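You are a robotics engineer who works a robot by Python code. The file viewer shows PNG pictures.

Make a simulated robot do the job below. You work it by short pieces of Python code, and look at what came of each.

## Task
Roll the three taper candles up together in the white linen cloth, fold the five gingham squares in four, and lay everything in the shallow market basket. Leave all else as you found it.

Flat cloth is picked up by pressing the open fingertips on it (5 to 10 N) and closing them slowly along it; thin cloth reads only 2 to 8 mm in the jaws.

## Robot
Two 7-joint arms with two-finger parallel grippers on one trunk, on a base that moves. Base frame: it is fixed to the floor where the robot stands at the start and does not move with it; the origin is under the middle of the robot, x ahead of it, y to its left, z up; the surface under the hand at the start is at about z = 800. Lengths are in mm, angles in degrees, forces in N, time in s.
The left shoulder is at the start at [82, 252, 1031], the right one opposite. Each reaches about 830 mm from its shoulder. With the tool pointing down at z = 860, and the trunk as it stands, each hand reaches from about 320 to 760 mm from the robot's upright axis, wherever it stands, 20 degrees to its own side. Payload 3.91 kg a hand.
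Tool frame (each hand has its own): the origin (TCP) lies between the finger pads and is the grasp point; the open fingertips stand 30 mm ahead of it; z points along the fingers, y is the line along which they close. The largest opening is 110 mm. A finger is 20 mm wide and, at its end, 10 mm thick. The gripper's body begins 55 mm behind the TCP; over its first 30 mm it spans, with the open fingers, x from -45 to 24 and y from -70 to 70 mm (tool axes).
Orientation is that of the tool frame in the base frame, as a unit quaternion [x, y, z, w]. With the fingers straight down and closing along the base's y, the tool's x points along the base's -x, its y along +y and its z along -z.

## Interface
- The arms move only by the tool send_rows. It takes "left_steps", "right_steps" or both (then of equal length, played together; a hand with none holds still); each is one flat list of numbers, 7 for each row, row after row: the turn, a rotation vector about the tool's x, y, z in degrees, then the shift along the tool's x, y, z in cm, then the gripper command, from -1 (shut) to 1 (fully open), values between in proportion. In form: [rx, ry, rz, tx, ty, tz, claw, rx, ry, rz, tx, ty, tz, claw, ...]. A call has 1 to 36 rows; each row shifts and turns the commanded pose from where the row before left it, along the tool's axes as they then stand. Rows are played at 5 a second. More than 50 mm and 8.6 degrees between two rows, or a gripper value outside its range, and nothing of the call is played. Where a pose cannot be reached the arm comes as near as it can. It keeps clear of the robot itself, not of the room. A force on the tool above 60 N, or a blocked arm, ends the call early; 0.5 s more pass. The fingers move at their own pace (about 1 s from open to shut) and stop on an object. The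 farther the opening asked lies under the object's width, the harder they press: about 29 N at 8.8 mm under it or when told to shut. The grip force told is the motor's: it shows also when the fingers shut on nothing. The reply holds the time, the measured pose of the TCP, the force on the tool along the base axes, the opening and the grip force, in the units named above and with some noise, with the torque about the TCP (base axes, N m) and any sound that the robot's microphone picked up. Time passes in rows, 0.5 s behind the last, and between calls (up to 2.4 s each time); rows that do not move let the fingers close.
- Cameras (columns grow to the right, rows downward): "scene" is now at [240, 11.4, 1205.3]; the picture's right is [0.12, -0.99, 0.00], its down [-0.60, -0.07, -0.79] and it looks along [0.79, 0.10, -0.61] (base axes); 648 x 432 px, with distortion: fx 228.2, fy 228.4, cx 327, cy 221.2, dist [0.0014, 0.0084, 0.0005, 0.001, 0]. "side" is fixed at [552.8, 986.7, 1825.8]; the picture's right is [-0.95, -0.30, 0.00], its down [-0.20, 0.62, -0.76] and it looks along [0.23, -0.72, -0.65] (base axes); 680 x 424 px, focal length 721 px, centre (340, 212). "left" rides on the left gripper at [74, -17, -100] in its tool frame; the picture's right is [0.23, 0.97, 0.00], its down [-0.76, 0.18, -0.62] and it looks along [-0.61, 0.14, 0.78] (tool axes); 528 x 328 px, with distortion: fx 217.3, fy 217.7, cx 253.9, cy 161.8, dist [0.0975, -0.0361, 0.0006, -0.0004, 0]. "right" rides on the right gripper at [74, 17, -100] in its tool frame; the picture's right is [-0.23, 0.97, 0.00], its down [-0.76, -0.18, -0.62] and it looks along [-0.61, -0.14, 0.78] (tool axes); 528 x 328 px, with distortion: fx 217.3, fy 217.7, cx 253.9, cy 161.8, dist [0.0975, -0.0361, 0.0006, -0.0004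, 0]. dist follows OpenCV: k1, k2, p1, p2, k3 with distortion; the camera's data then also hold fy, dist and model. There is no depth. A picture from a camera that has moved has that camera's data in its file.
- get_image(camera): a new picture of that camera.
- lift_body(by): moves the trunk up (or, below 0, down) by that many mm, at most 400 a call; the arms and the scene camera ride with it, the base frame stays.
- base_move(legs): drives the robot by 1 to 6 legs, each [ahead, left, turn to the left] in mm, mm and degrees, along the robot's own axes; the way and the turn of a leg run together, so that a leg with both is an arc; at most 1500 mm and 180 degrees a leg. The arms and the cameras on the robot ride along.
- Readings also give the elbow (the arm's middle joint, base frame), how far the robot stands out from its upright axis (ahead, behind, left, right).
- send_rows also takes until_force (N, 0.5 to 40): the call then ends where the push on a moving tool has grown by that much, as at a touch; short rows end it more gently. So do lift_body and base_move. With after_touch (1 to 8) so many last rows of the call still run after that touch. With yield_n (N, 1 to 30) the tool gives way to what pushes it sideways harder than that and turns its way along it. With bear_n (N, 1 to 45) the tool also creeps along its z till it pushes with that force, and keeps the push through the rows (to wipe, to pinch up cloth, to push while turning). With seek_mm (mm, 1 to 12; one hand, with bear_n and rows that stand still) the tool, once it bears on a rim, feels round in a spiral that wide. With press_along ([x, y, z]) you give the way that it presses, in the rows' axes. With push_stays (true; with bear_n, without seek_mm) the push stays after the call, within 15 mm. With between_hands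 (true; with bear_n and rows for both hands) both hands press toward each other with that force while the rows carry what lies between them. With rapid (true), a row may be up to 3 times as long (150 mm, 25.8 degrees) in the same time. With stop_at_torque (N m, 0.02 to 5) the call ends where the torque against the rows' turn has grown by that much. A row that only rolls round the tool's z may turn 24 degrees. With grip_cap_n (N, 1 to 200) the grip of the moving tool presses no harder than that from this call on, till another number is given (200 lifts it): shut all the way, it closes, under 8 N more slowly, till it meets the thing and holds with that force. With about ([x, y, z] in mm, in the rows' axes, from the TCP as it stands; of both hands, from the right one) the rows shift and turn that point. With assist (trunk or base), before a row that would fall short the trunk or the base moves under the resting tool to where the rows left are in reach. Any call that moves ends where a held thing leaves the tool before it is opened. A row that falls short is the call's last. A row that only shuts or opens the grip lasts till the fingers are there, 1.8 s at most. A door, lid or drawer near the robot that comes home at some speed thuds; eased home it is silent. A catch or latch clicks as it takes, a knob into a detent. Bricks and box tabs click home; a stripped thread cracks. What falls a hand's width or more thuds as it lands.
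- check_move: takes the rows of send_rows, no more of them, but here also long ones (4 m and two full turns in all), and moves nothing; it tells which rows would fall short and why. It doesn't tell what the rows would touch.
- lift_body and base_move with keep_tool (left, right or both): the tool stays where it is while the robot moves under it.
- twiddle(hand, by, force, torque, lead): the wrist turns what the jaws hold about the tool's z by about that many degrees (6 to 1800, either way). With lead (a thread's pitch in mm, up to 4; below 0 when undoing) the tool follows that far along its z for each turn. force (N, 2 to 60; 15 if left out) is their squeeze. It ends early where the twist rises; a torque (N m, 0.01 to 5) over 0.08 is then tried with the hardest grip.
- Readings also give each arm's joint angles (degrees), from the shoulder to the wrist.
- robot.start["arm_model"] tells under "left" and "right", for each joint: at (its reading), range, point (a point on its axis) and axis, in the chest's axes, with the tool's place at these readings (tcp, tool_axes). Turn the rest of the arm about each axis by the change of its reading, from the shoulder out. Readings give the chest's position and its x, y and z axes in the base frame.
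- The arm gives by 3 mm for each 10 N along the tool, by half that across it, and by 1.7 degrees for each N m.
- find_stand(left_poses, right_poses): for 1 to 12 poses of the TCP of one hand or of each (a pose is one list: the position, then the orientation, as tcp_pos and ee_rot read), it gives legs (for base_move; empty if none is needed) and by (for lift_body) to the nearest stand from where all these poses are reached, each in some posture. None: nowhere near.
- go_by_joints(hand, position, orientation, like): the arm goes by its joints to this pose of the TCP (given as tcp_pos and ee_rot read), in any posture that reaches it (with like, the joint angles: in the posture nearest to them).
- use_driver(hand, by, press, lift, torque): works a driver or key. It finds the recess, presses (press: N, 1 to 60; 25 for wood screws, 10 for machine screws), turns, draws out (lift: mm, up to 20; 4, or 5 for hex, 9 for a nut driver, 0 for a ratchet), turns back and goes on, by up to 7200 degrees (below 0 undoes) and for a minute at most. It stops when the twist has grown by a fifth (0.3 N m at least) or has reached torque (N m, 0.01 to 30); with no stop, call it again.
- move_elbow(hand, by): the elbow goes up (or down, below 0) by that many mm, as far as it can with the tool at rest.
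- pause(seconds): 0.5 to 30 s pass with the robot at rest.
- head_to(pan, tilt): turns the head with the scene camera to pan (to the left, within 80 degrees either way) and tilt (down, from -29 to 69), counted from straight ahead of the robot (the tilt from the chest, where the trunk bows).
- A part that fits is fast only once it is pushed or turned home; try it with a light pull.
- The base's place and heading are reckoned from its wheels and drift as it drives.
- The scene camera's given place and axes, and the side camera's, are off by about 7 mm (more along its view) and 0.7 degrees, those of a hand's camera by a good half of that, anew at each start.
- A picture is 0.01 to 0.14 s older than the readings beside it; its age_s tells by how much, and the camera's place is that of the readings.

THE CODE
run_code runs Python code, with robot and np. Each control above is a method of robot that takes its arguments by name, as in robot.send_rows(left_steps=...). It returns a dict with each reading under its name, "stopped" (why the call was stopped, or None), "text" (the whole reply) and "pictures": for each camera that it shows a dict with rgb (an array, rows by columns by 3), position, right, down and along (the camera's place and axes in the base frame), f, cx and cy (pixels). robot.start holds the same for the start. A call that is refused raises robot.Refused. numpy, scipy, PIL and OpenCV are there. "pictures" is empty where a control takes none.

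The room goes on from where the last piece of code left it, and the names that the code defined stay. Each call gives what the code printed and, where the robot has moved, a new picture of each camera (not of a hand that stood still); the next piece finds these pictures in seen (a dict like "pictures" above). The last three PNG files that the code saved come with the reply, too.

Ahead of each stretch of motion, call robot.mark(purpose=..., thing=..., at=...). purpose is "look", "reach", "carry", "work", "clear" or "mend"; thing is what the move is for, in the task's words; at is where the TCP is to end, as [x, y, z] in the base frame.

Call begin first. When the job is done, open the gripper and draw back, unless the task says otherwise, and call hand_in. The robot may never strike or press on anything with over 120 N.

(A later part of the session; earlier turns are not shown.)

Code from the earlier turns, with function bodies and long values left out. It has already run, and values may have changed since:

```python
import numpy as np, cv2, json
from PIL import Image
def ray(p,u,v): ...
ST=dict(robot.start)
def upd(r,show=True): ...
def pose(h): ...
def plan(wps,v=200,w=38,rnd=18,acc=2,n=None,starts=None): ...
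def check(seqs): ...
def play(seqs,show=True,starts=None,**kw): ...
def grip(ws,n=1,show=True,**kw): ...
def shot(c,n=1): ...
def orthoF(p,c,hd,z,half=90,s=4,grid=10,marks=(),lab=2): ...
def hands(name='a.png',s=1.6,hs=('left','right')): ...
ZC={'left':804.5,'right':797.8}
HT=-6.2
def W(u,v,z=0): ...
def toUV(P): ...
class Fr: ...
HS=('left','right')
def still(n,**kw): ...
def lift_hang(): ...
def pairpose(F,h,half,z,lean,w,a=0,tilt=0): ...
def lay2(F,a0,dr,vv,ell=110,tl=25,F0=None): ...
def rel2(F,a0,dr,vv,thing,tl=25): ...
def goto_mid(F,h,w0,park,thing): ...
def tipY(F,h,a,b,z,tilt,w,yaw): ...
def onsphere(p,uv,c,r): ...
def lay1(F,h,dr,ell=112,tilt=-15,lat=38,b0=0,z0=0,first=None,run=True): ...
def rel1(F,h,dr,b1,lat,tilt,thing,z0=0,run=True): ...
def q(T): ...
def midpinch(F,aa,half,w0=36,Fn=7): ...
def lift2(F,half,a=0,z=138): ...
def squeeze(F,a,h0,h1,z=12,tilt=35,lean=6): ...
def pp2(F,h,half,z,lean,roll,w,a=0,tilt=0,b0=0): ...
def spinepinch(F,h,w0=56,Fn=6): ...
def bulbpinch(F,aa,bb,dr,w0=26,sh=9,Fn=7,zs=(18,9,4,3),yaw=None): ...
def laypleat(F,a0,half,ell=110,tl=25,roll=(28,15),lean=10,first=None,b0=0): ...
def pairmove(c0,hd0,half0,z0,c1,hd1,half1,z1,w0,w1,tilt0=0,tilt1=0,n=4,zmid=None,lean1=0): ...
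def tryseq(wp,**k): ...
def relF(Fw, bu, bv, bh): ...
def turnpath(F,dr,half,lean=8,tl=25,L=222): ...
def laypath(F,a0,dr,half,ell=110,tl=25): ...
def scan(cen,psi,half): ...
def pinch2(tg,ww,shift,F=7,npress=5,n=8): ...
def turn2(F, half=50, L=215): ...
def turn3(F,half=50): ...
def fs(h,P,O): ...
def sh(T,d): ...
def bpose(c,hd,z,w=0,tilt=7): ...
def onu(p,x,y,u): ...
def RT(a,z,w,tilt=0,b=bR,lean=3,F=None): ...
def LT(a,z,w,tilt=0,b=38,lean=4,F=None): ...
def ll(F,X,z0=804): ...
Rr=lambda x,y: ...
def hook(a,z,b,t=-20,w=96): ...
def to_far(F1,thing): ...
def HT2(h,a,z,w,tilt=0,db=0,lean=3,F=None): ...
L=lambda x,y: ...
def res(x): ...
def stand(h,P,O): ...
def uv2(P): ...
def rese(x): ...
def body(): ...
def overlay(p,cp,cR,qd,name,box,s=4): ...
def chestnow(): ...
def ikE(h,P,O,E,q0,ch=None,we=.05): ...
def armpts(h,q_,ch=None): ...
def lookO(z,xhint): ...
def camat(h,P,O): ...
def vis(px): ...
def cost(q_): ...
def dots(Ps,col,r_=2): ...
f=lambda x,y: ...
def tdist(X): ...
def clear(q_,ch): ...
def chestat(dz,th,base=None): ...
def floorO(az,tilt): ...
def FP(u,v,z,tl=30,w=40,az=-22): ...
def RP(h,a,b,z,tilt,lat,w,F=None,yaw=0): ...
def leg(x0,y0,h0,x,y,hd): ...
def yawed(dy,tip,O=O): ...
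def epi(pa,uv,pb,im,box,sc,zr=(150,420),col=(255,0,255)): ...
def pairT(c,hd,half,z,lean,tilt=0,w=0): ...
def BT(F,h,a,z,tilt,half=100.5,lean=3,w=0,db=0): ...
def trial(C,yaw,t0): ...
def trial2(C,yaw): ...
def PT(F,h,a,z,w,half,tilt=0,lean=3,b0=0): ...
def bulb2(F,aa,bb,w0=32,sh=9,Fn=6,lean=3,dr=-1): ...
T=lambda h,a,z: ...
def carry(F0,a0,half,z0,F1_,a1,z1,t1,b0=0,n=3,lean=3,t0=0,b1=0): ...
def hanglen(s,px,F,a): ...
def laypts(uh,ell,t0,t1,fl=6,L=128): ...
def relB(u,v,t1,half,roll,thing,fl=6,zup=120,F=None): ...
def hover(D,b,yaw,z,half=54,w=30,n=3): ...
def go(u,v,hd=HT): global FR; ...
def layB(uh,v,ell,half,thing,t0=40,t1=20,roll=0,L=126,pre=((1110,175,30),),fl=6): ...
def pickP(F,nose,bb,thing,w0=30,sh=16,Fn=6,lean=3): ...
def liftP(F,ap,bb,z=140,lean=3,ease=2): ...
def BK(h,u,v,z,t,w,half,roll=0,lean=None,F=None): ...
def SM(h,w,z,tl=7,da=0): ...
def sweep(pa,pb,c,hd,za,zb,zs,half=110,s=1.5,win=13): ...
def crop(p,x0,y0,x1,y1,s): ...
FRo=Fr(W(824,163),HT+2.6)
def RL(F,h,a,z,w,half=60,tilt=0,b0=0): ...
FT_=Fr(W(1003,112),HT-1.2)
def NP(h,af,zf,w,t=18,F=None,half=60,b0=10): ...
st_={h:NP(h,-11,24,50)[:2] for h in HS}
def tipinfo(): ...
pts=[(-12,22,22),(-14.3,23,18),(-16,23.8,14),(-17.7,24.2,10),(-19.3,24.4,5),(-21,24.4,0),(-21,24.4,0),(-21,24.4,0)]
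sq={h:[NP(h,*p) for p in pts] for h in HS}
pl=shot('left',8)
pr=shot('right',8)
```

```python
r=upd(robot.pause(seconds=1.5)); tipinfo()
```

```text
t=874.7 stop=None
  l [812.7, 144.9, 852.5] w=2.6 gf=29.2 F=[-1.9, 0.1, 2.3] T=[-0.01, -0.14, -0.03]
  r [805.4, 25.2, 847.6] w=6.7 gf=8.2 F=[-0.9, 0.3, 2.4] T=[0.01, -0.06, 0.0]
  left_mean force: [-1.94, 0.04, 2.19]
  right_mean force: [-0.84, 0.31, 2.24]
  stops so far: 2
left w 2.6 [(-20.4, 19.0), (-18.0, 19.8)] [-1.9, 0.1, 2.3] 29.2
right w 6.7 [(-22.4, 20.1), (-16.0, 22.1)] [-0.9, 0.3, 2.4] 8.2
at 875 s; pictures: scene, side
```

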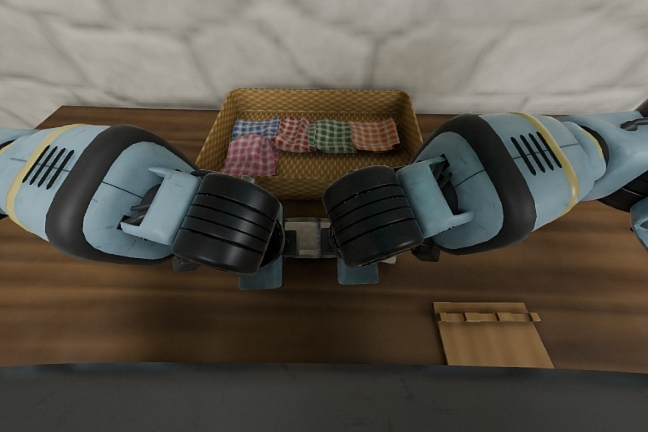

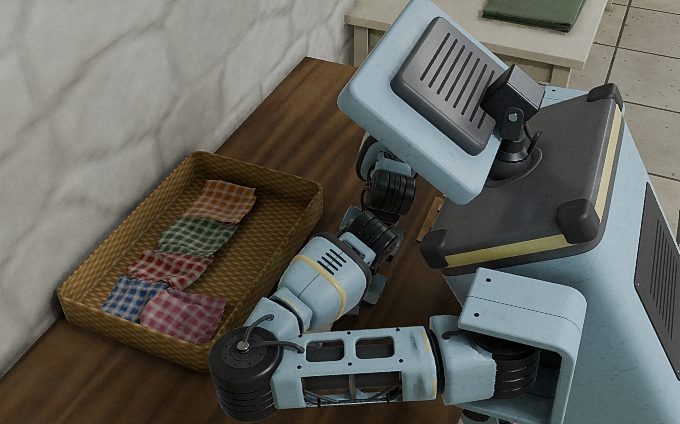

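```python
pl=shot('left',8); pr=shot('right',8)
Image.fromarray(np.vstack([np.hstack([orthoF(pl,FRo.P(0,95),FRo.hd,ZC['left']+zz,(60,75),6,10,lab=1),orthoF(pr,FRo.P(0,-80),FRo.hd,ZC['right']+zz,(60,75),6,10,lab=1)]) for zz in (11,21)])).save('a.png')
```

```text
at 875 s; pictures: a.png
```

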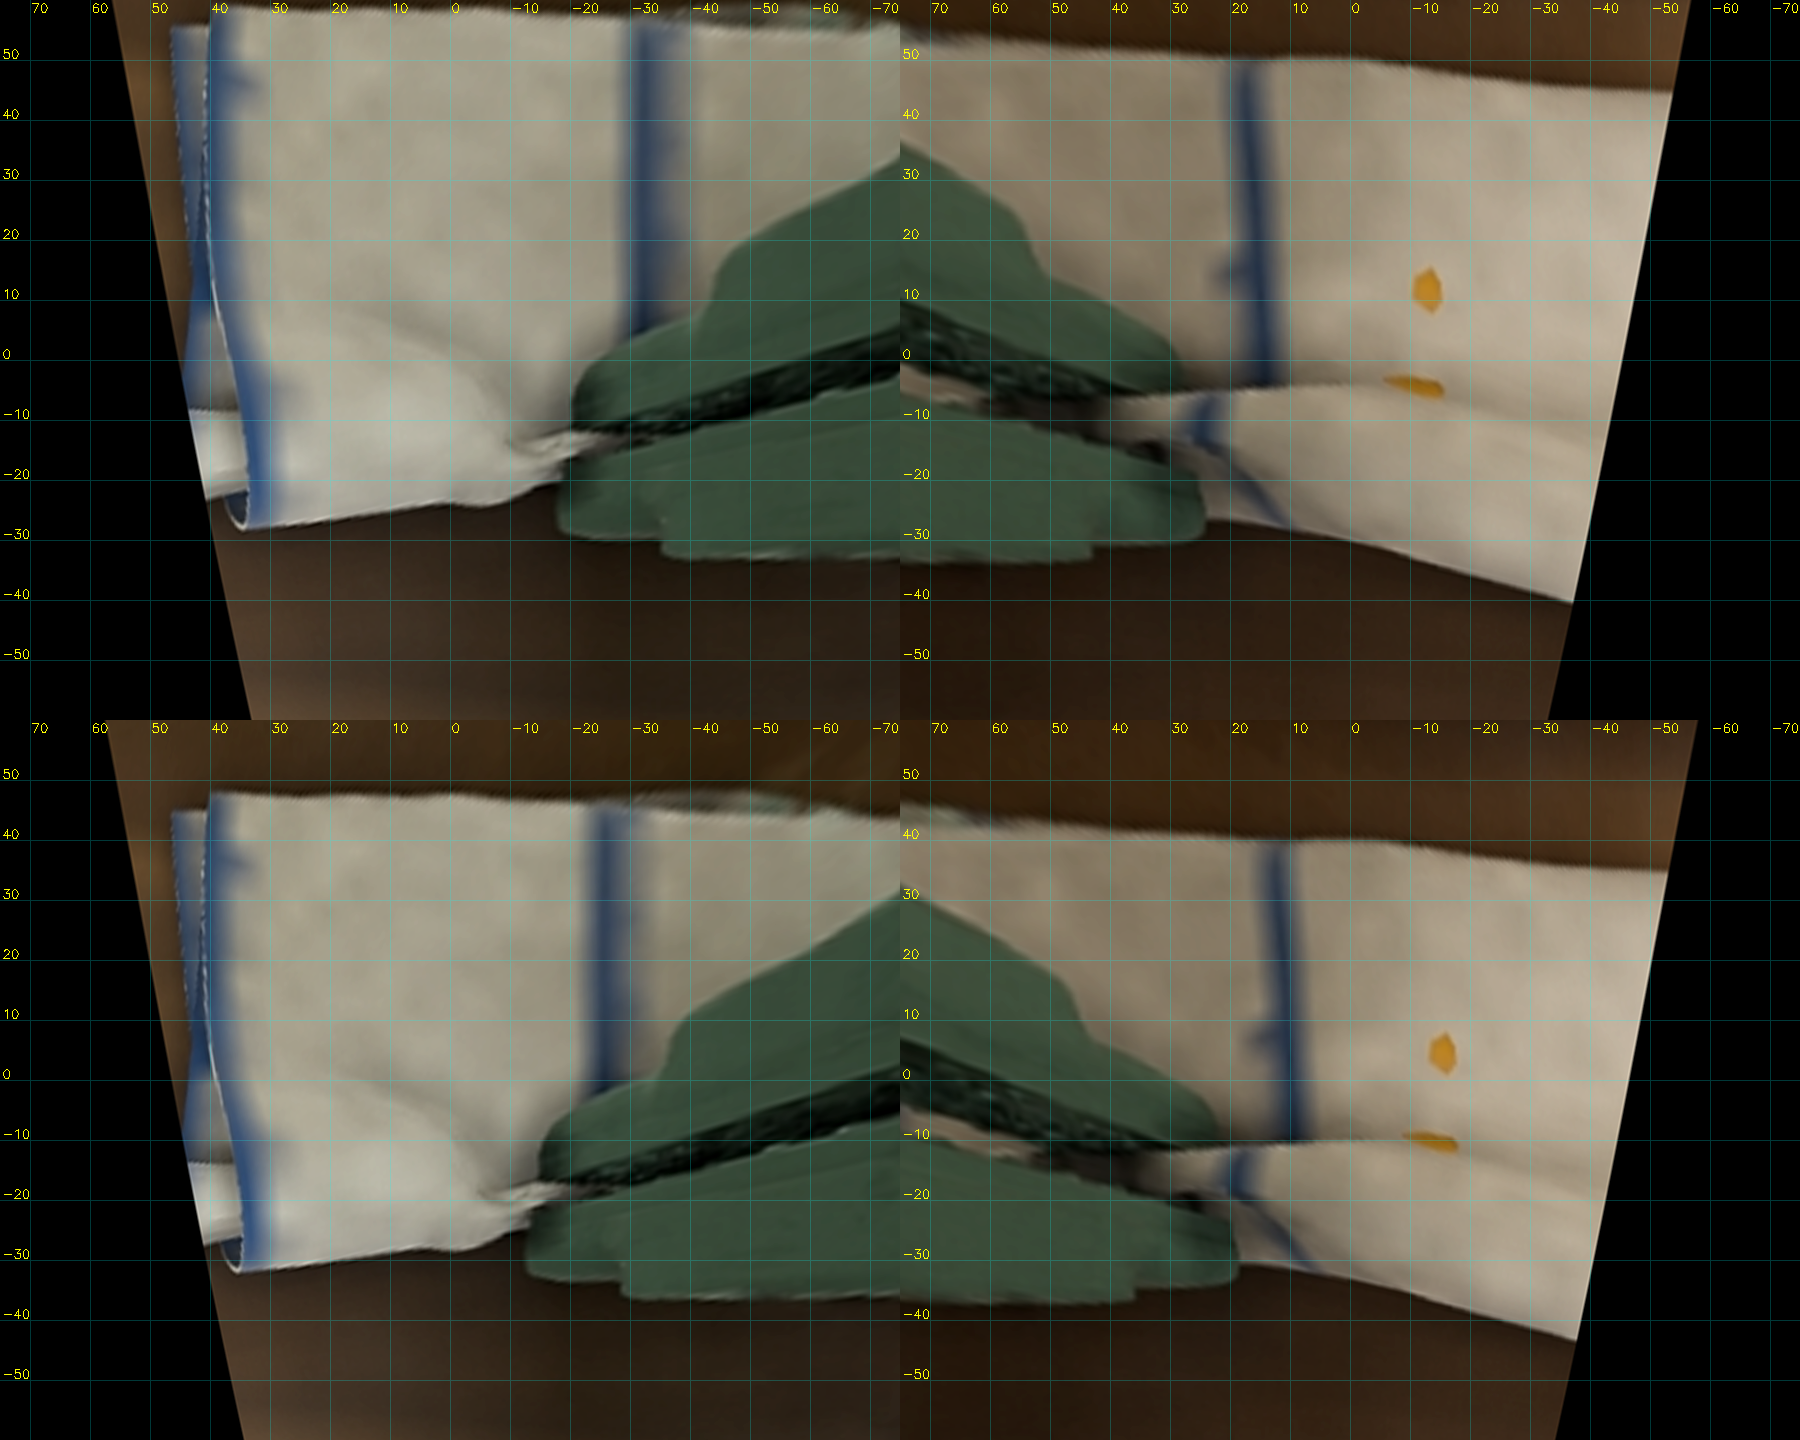

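```python
r=grip({'right':0},n=3,grip_cap_n=26); tipinfo(); print(r['text'][:1500])
```

```text
t=875.6 stop=None
  l [812.8, 144.9, 852.4] w=2.6 gf=29.2 F=[-1.4, 0.1, 2.0] T=[0.0, -0.14, -0.02]
  r [805.2, 25.2, 847.6] w=3.0 gf=28.6 F=[-1.4, 0.0, 3.0] T=[0.02, 0.0, -0.01]
  left_mean force: [-1.72, 0.05, 2.15]
  right_mean force: [-0.93, 0.2, 2.72]
  right joints allow a turn about the tool's z of: [160.0, -200.0]
  stops so far: 2
left w 2.6 [(-20.3, 18.9), (-17.9, 19.7)] [-1.4, 0.1, 2.0] 29.2
right w 3.0 [(-20.9, 20.6), (-18.0, 21.6)] [-1.4, 0.0, 3.0] 28.6
time: 875.6
left_tcp_pos: [812.8, 144.9, 852.4]
left_ee_rot: [0.72, 0.676, 0.108, 0.115]
left_wrist_force: [-1.4, 0.1, 2.0]
left_mean force: [-1.72, 0.05, 2.15]
left_ft_torque: [0.0, -0.14, -0.02]
left_gripper_width: 2.6
left_finger_force: 29.2
left_joint angles: [118.7, 30.2, -90.9, 137.0, 68.3, -96.5, 18.5]
left_elbow: [847.1, 443.0, 1031.9]
right_tcp_pos: [805.2, 25.2, 847.6]
right_ee_rot: [-0.677, 0.72, -0.111, 0.105]
right_wrist_force: [-1.4, 0.0, 3.0]
right_mean force: [-0.93, 0.2, 2.72]
right_ft_torque: [0.02, 0.0, -0.01]
right_gripper_width: 3.0
right_finger_force: 28.6
right_joint angles: [119.5, 18.3, -92.2, 128.1, 68.7, -94.5, 16.6]
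right_elbow: [791.0, -277.1, 1034.2]
right joints allow a turn about the tool's z of: [160.0, -200.0]
trunk travel left (down, up): [-316.0, 198.0]
robot x, y, heading: [421.2, 94.7, -6.3]
stands out: [470.0, 310.0, 460.0, 390.0]
chest position: [487.0, 86.6, 1064.6]
chest axes: [[0.8362, -0.0919, -0.5406], [0.1092, 0.994, 0.0], [0.5374, -0.0591, 0.8413]]
head pan, tilt: [0.0, 56.9]
stops so far: 2
at 876 s; pictures: scene, right, side
```

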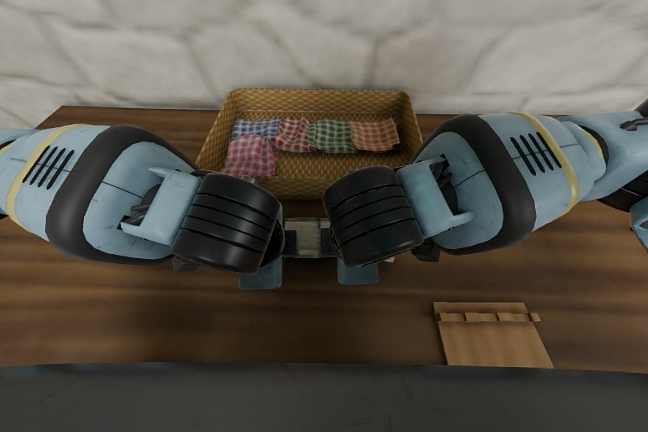

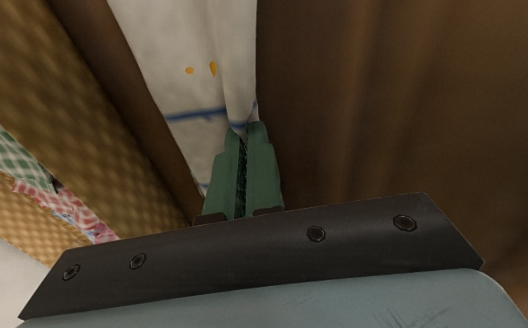

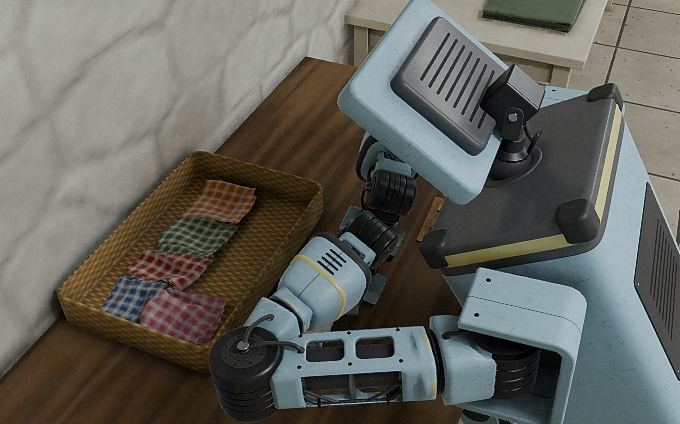

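```python
wp={h:[NP(h,-16,29,0,15),NP(h,-10,41,0,9)] for h in HS}
sq=plan(wp,v=25,w=15,rnd=8); 
for h in HS: sq[h]+= [sq[h][-1]]*3
c=check(sq); print(c[:300],len(sq['left']))
if 'every row' in c:
    robot.mark(purpose='carry',thing='linen roll with the candles, into the basket',at=NP('right',-25,30,0,6,F=FT_,b0=10)[0].round().tolist())
    r=play(sq); tipinfo()
    pl=shot('left',8); pr=shot('right',8)
    Image.fromarray(np.hstack([crop(pl,190,0,390,190,4.8),crop(pr,130,0,330,190,4.8)])).save('a.png')
    psn=shot('scene',4); psd=shot('side',4)
    Image.fromarray(np.hstack([crop(psn,215,180,425,300,5),crop(psd,260,210,400,360,4)])).save('b.png')
```

```text
every row is in reach 10
t=877.8 stop=None
  l [826.9, 144.4, 874.4] w=2.6 gf=29.1 F=[-0.9, -0.4, -1.0] T=[-0.02, -0.17, -0.01]
  r [818.9, 23.8, 867.8] w=2.6 gf=29.3 F=[-0.5, 0.1, -0.5] T=[0.06, -0.05, 0.0]
  left_mean force: [-0.78, -0.32, -0.86]
  right_mean force: [-0.36, 0.19, -0.53]
  left joints allow a turn about the tool's z of: [180.0, -160.0]
  right joints allow a turn about the tool's z of: [170.0, -180.0]
  stops so far: 2
left w 2.6 [(-11.0, 40.0), (-8.4, 40.4)] [-0.9, -0.4, -1.0] 29.1
right w 2.6 [(-11.3, 40.1), (-8.7, 40.5)] [-0.5, 0.1, -0.5] 29.3
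at 878 s; pictures: scene, right, left, side, a.png, b.png
```

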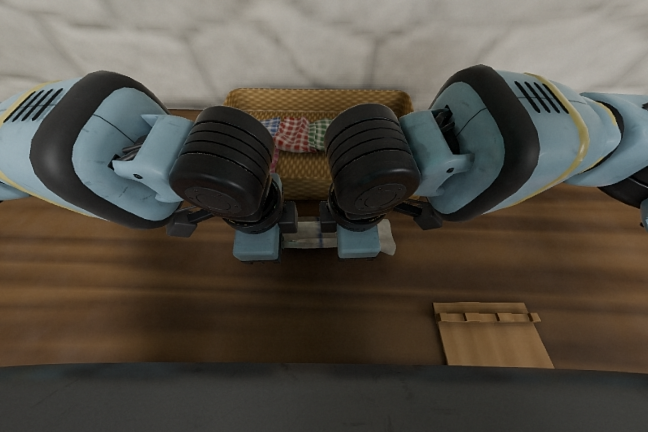

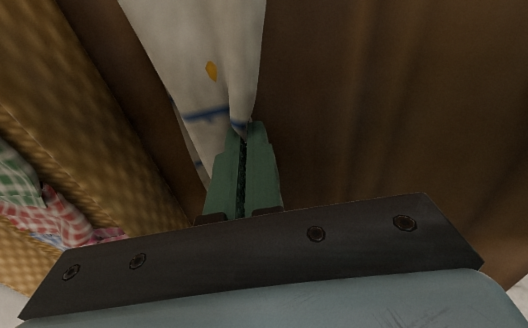

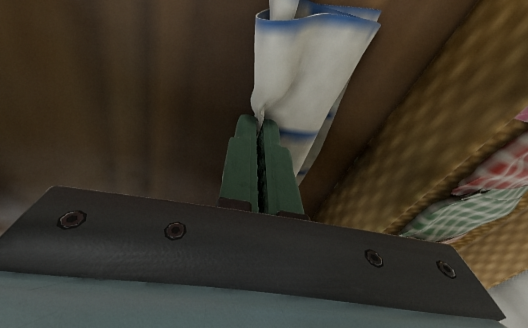

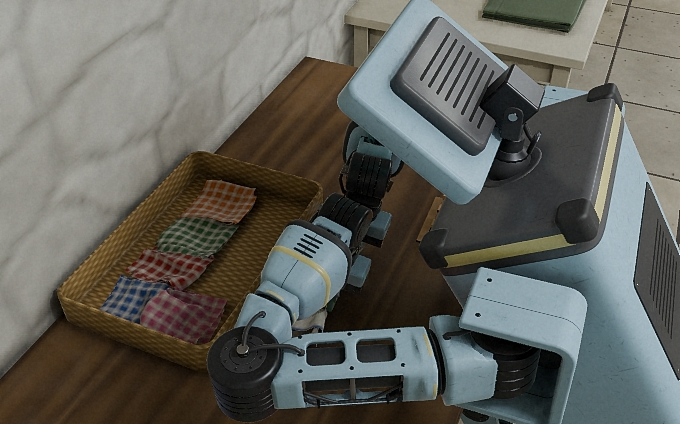

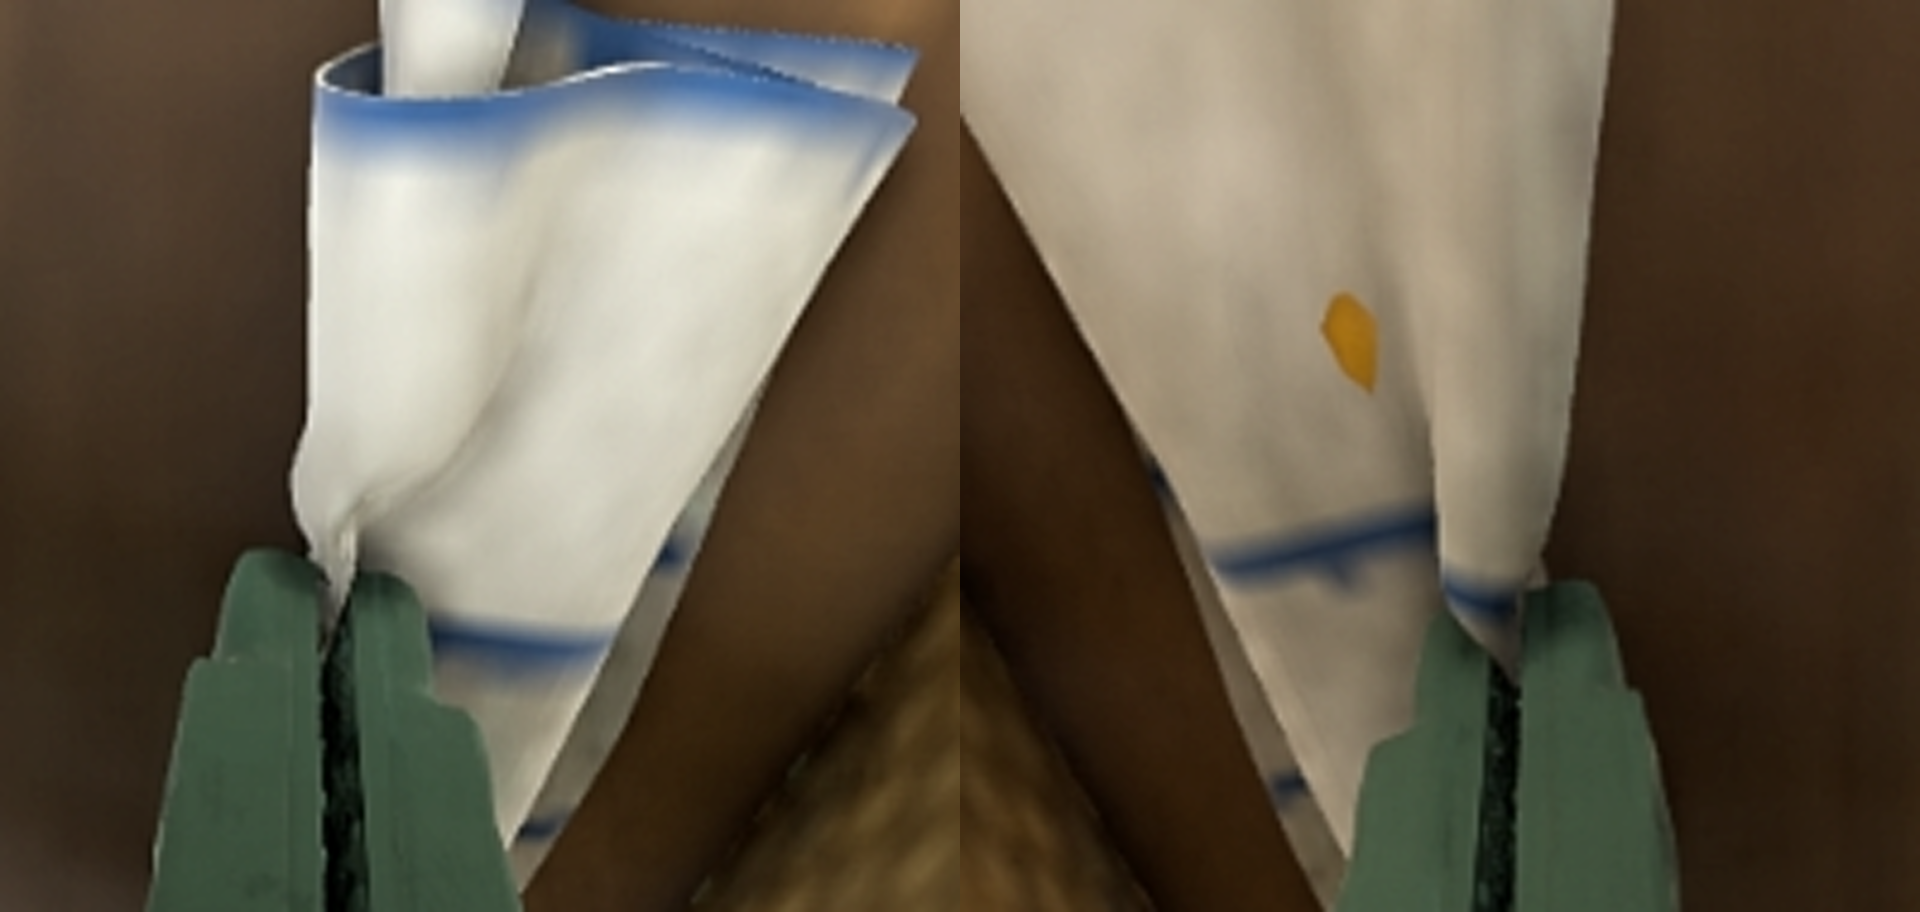

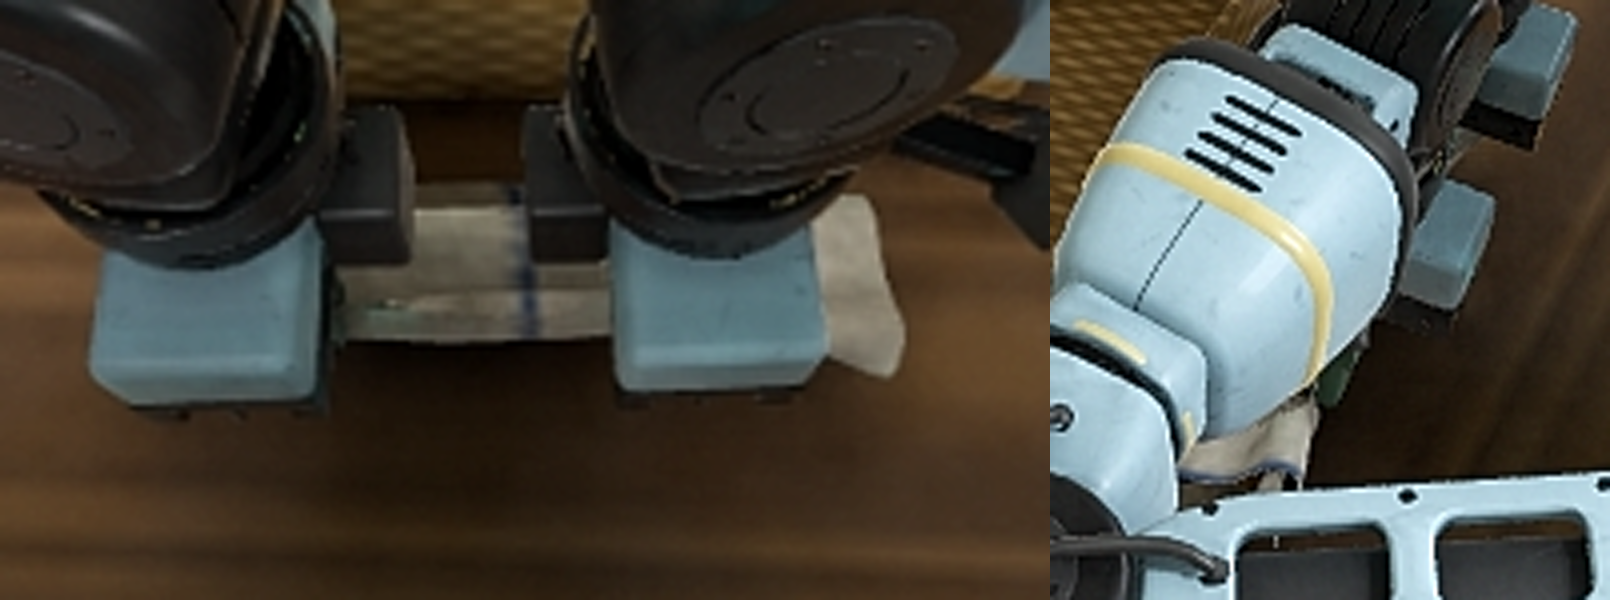

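```python
wp={h:[NP(h,2,58,0,6),NP(h,10,78,0,4),NP(h,12,92,0,3)] for h in HS}
sq=plan(wp,v=35,w=15,rnd=8); 
for h in HS: sq[h]+= [sq[h][-1]]*3
c=check(sq); print(c[:300],len(sq['left']))
def look():
    pl=shot('left',6); pr=shot('right',6)
    Image.fromarray(np.hstack([crop(pl,190,0,390,190,4.8),crop(pr,130,0,330,190,4.8)])).save('a.png')
    psn=shot('scene',4); psd=shot('side',4)
    Image.fromarray(np.hstack([crop(psn,215,150,425,300,4.6),crop(psd,230,190,410,363,4)[:690]])).save('b.png')
if 'every row' in c:
    r=play(sq); tipinfo(); look()
```

```text
every row is in reach 13
t=880.5 stop=None
  l [851.5, 141.9, 926.8] w=2.6 gf=29.0 F=[-1.0, 0.0, -1.4] T=[-0.02, -0.14, -0.02]
  r [843.5, 22.6, 919.9] w=2.6 gf=28.8 F=[0.1, -0.1, -1.3] T=[0.04, 0.01, 0.0]
  left_mean force: [-0.94, 0.0, -1.5]
  right_mean force: [0.16, 0.12, -1.17]
  left joints allow a turn about the tool's z of: [170.0, -170.0]
  right joints allow a turn about the tool's z of: [170.0, -170.0]
  stops so far: 2
left w 2.6 [(10.7, 92.2), (13.3, 92.3)] [-1.0, 0.0, -1.4] 29.0
right w 2.6 [(10.4, 92.0), (12.9, 92.1)] [0.1, -0.1, -1.3] 28.8
at 881 s; pictures: scene, right, left, side, a.png, b.png
```

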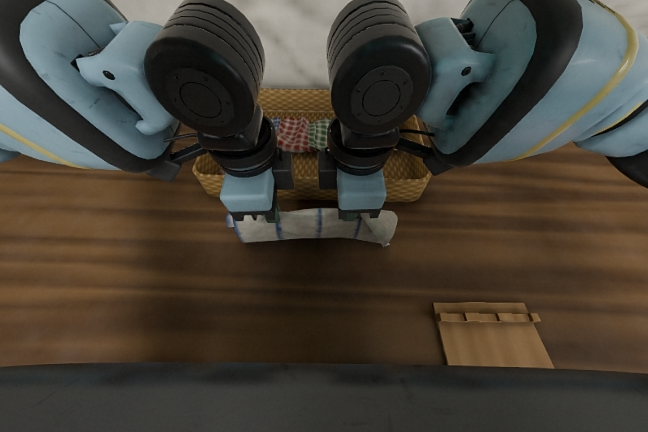

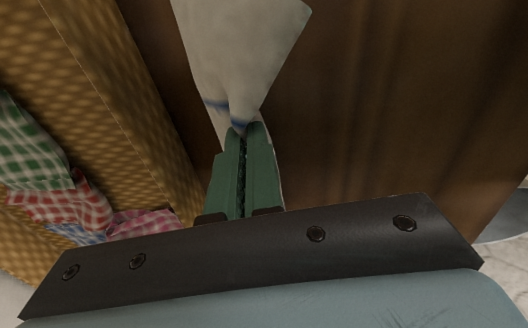

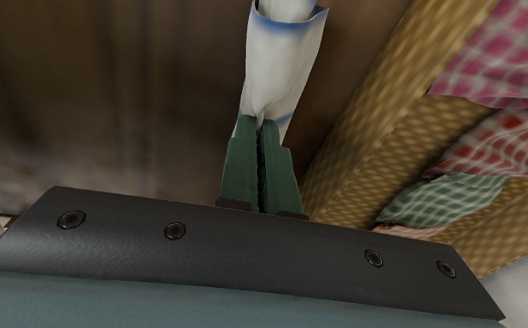

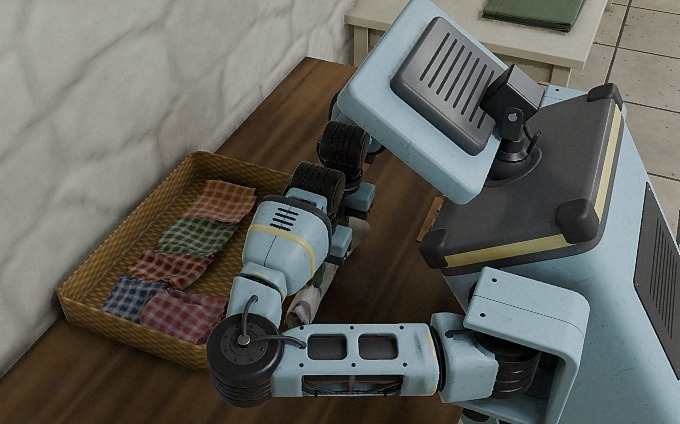

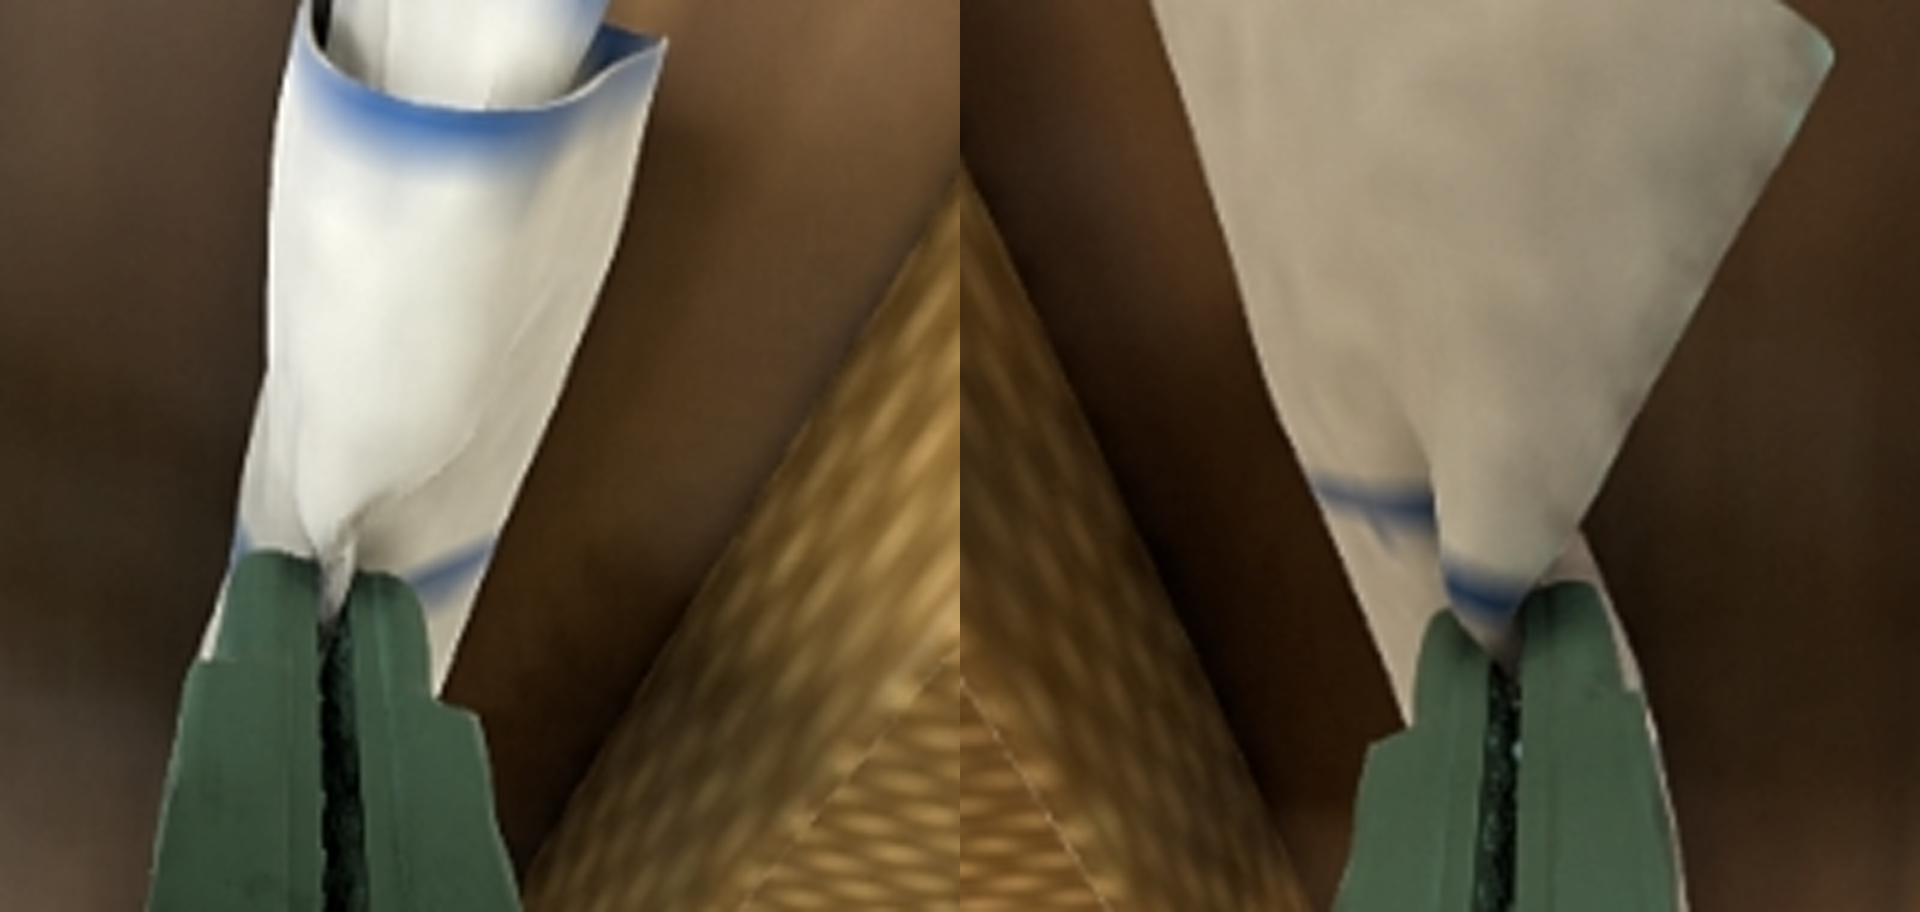

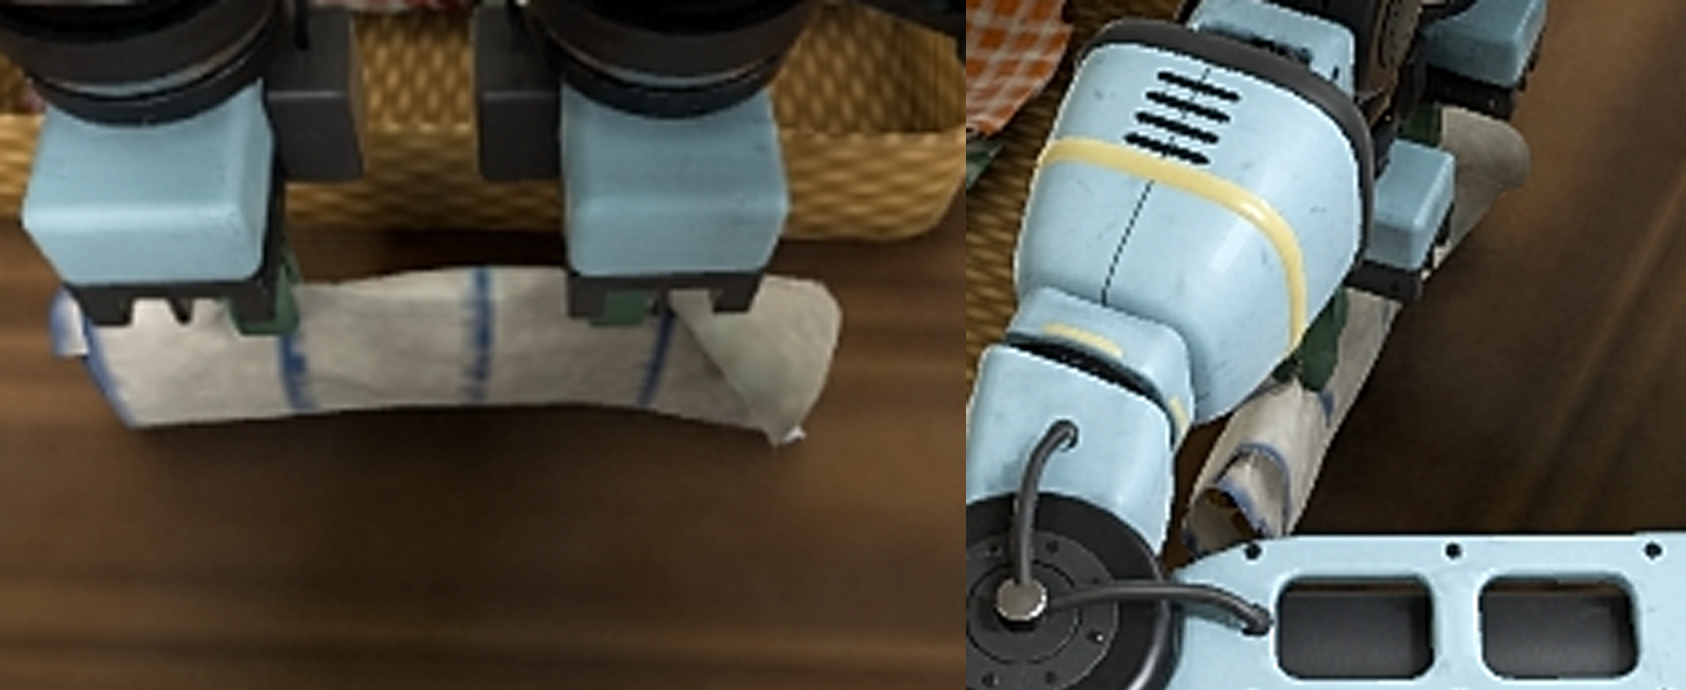

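```python
FT_=Fr(W(1058,106),HT-1.2)   # origin: where the flap's end is to lie
def mixF(t): return Fr(FRo.P(12,0)*(1-t)+FT_.P(10,0)*t,FRo.hd+(FT_.hd-FRo.hd)*t)
wp={h:[NP(h,0,185,0,3,F=mixF(.06)),NP(h,0,205,0,5,F=mixF(.3)),NP(h,0,200,0,8,F=mixF(.7)),NP(h,0,165,0,9,F=mixF(.96)),NP(h,0,135,0,9,F=mixF(1))] for h in HS}
sq=plan(wp,v=[80,90,100,80,60],w=15,rnd=40)
for h in HS: sq[h]+= [sq[h][-1]]*2
c=check(sq); print(c[:600],len(sq['left']))
if 'every row' in c:
    r=play(sq); print(ST['left_mean force'],ST['right_mean force'])
    hands('a.png',1.8)
    psn=shot('scene',4); psd=shot('side',4)
    Image.fromarray(np.hstack([crop(psn,190,70,440,220,4),crop(psd,50,130,340,380,2.4)[:600]])).save('b.png')
```

```text
every row is in reach 25
t=886.1 stop=None
  l [1078.2, 60.7, 968.0] w=2.6 gf=29.0 F=[-1.4, -1.3, -1.4] T=[-0.06, -0.13, -0.02]
  r [1062.8, -58.9, 961.0] w=2.6 gf=29.6 F=[0.3, 1.1, -1.2] T=[0.08, 0.01, 0.01]
  left_mean force: [-1.29, -1.69, -1.66]
  right_mean force: [0.31, 1.54, -1.52]
  left joints allow a turn about the tool's z of: [130.0, -210.0]
  right joints allow a turn about the tool's z of: [210.0, -130.0]
  stops so far: 2
[-1.29, -1.69, -1.66] [0.31, 1.54, -1.52]
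at 886 s; pictures: scene, right, left, side, a.png, b.png
```

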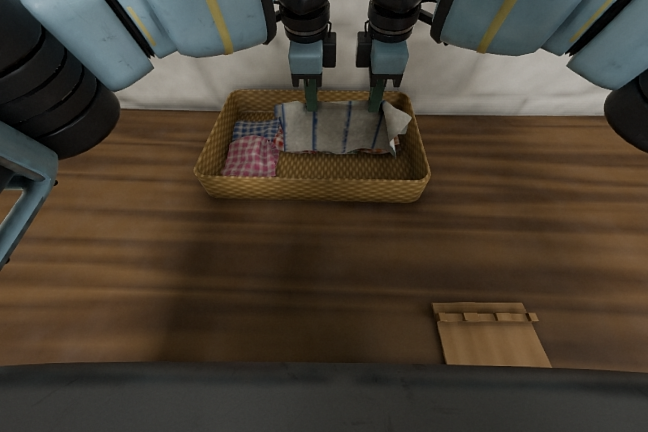

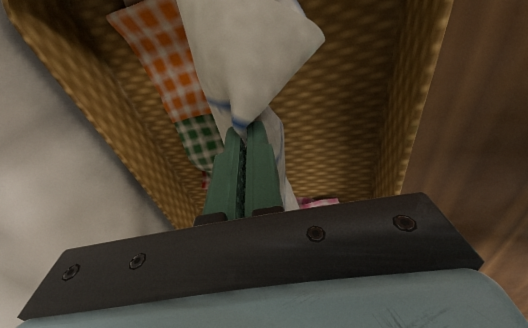

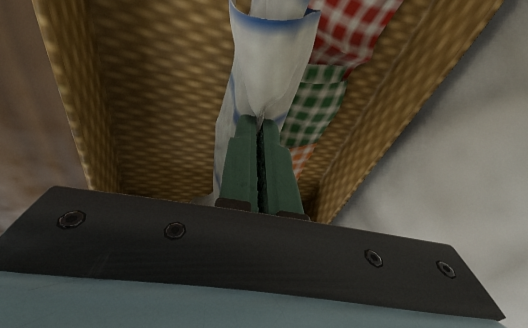

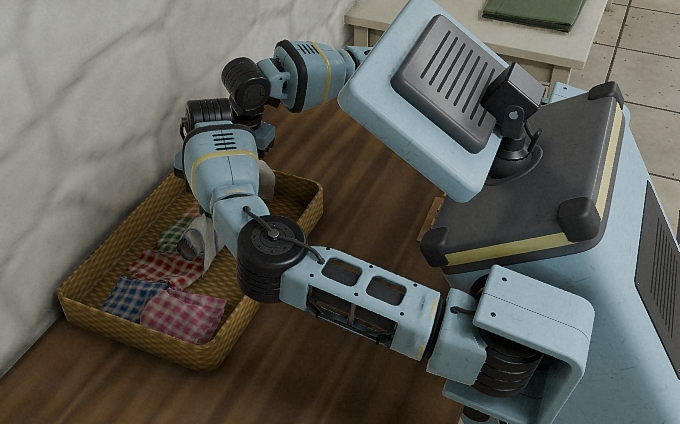

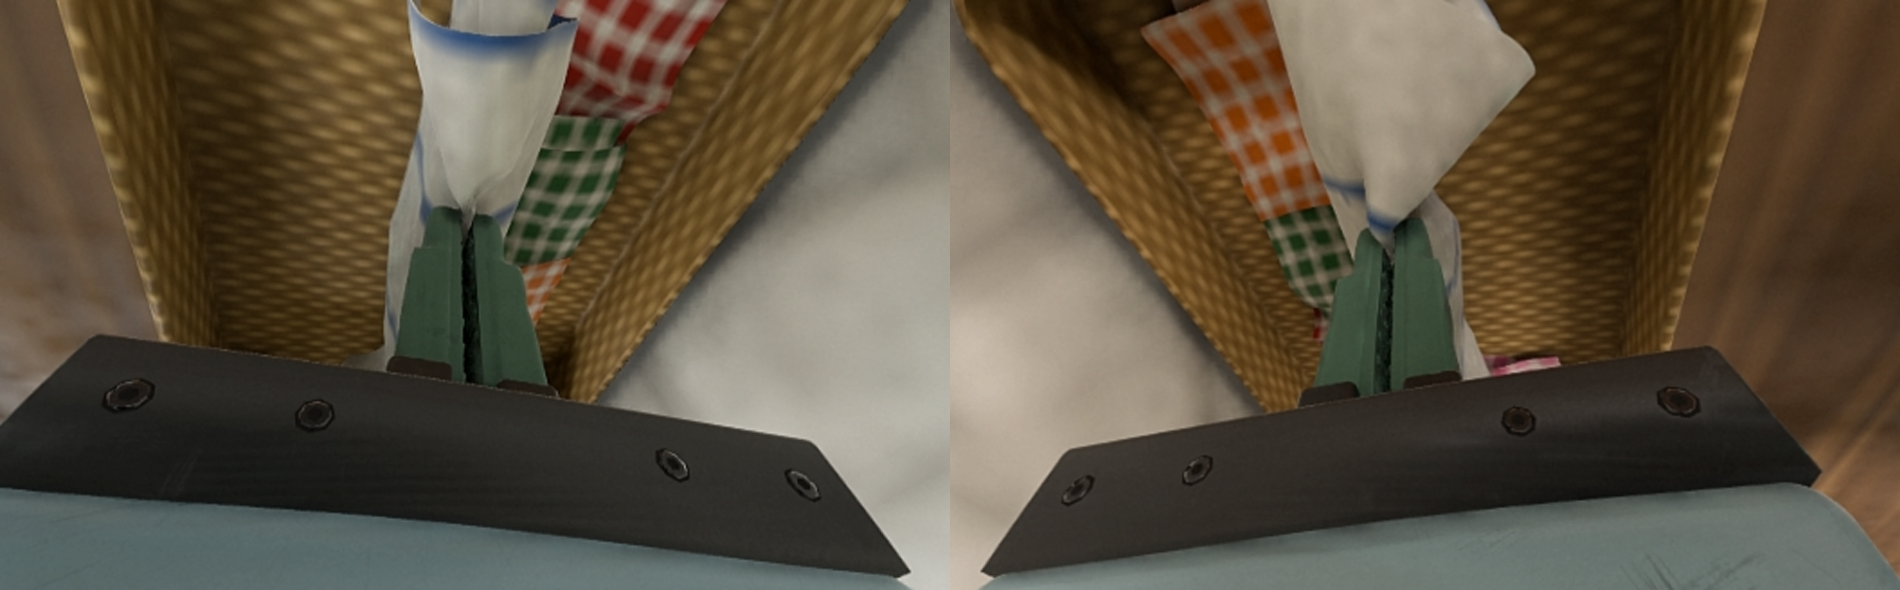

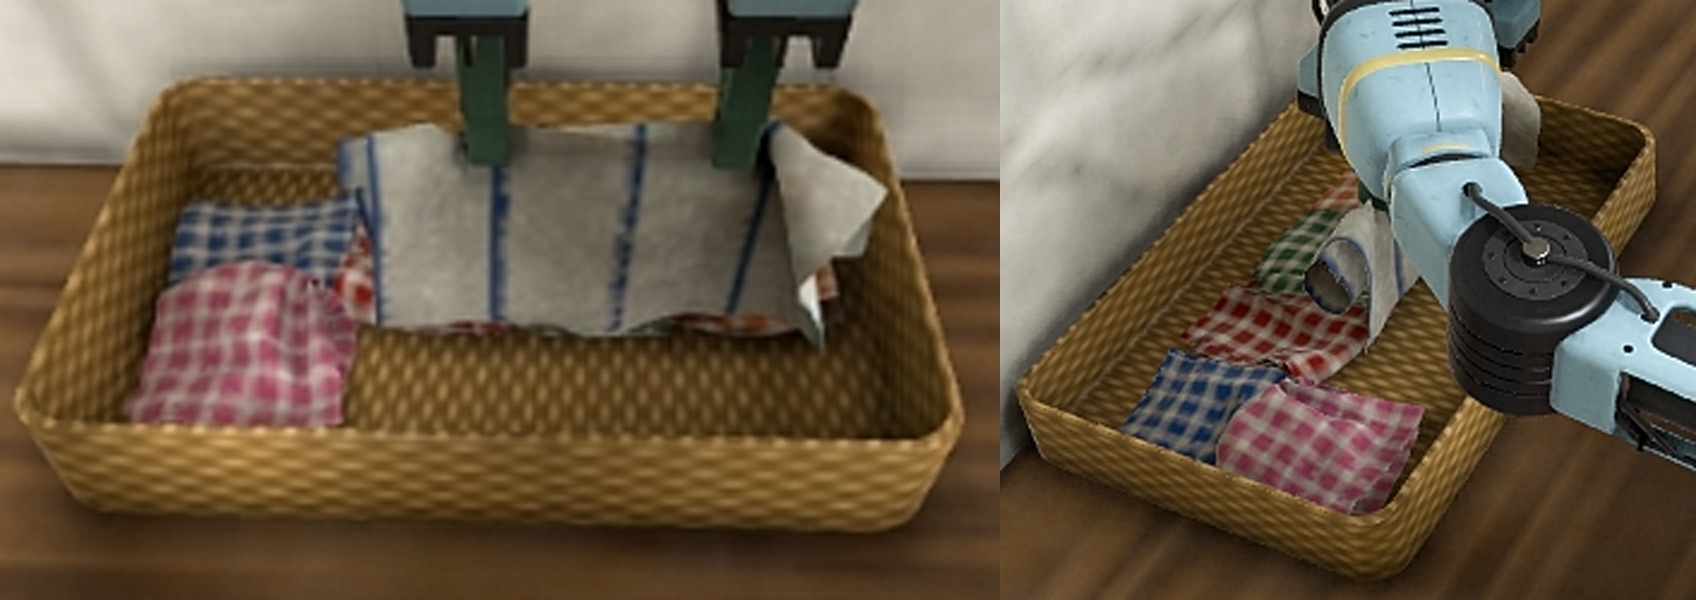

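```python
psn=shot('scene',6); psd=shot('side',6)
def onU(p,x,y,a):
    o,d=ray(p,x,y); n=FT_.eu; t=((FT_.P(a,0)-o)@n)/(d@n); X=o+d*t; return X
for nm,(x,y) in dict(Lcorner=(377,326),s1=(497,322),mid=(615,334),s3=(735,313),Rcorner=(822,346),Rflare=(886,190),Ltube=(338,165),Ltop=(372,137)).items():
    for a in(-8,-20):
        X=onU(psn,190+x/4,70+y/4,a); print(nm,a,toUV(X).round(),round(X[2]-801.5),end='   ')
    print()
Image.fromarray(np.hstack([crop(psn,265,90,425,170,7),cv2.resize(crop(psd,160,190,250,290,6),(504,560))])).save('a.png')
hands('b.png',1.8)
```

```text
Lcorner -8 [1053.  247.] 39   Lcorner -20 [1041.  244.] 50   
s1 -8 [1051.  176.] 44   s1 -20 [1039.  175.] 54   
mid -8 [1050.  106.] 37   mid -20 [1038.  107.] 47   
s3 -8 [1049.   39.] 54   s3 -20 [1037.   42.] 64   
Rcorner -8 [1047.  -16.] 30   Rcorner -20 [1036.  -12.] 41   
Rflare -8 [1047.  -23.] 131   Rflare -20 [1035.  -18.] 139   
Ltube -8 [1053.  250.] 140   Ltube -20 [1041.  247.] 148   
Ltop -8 [1053.  231.] 155   Ltop -20 [1041.  228.] 162
at 886 s; pictures: a.png, b.png
```

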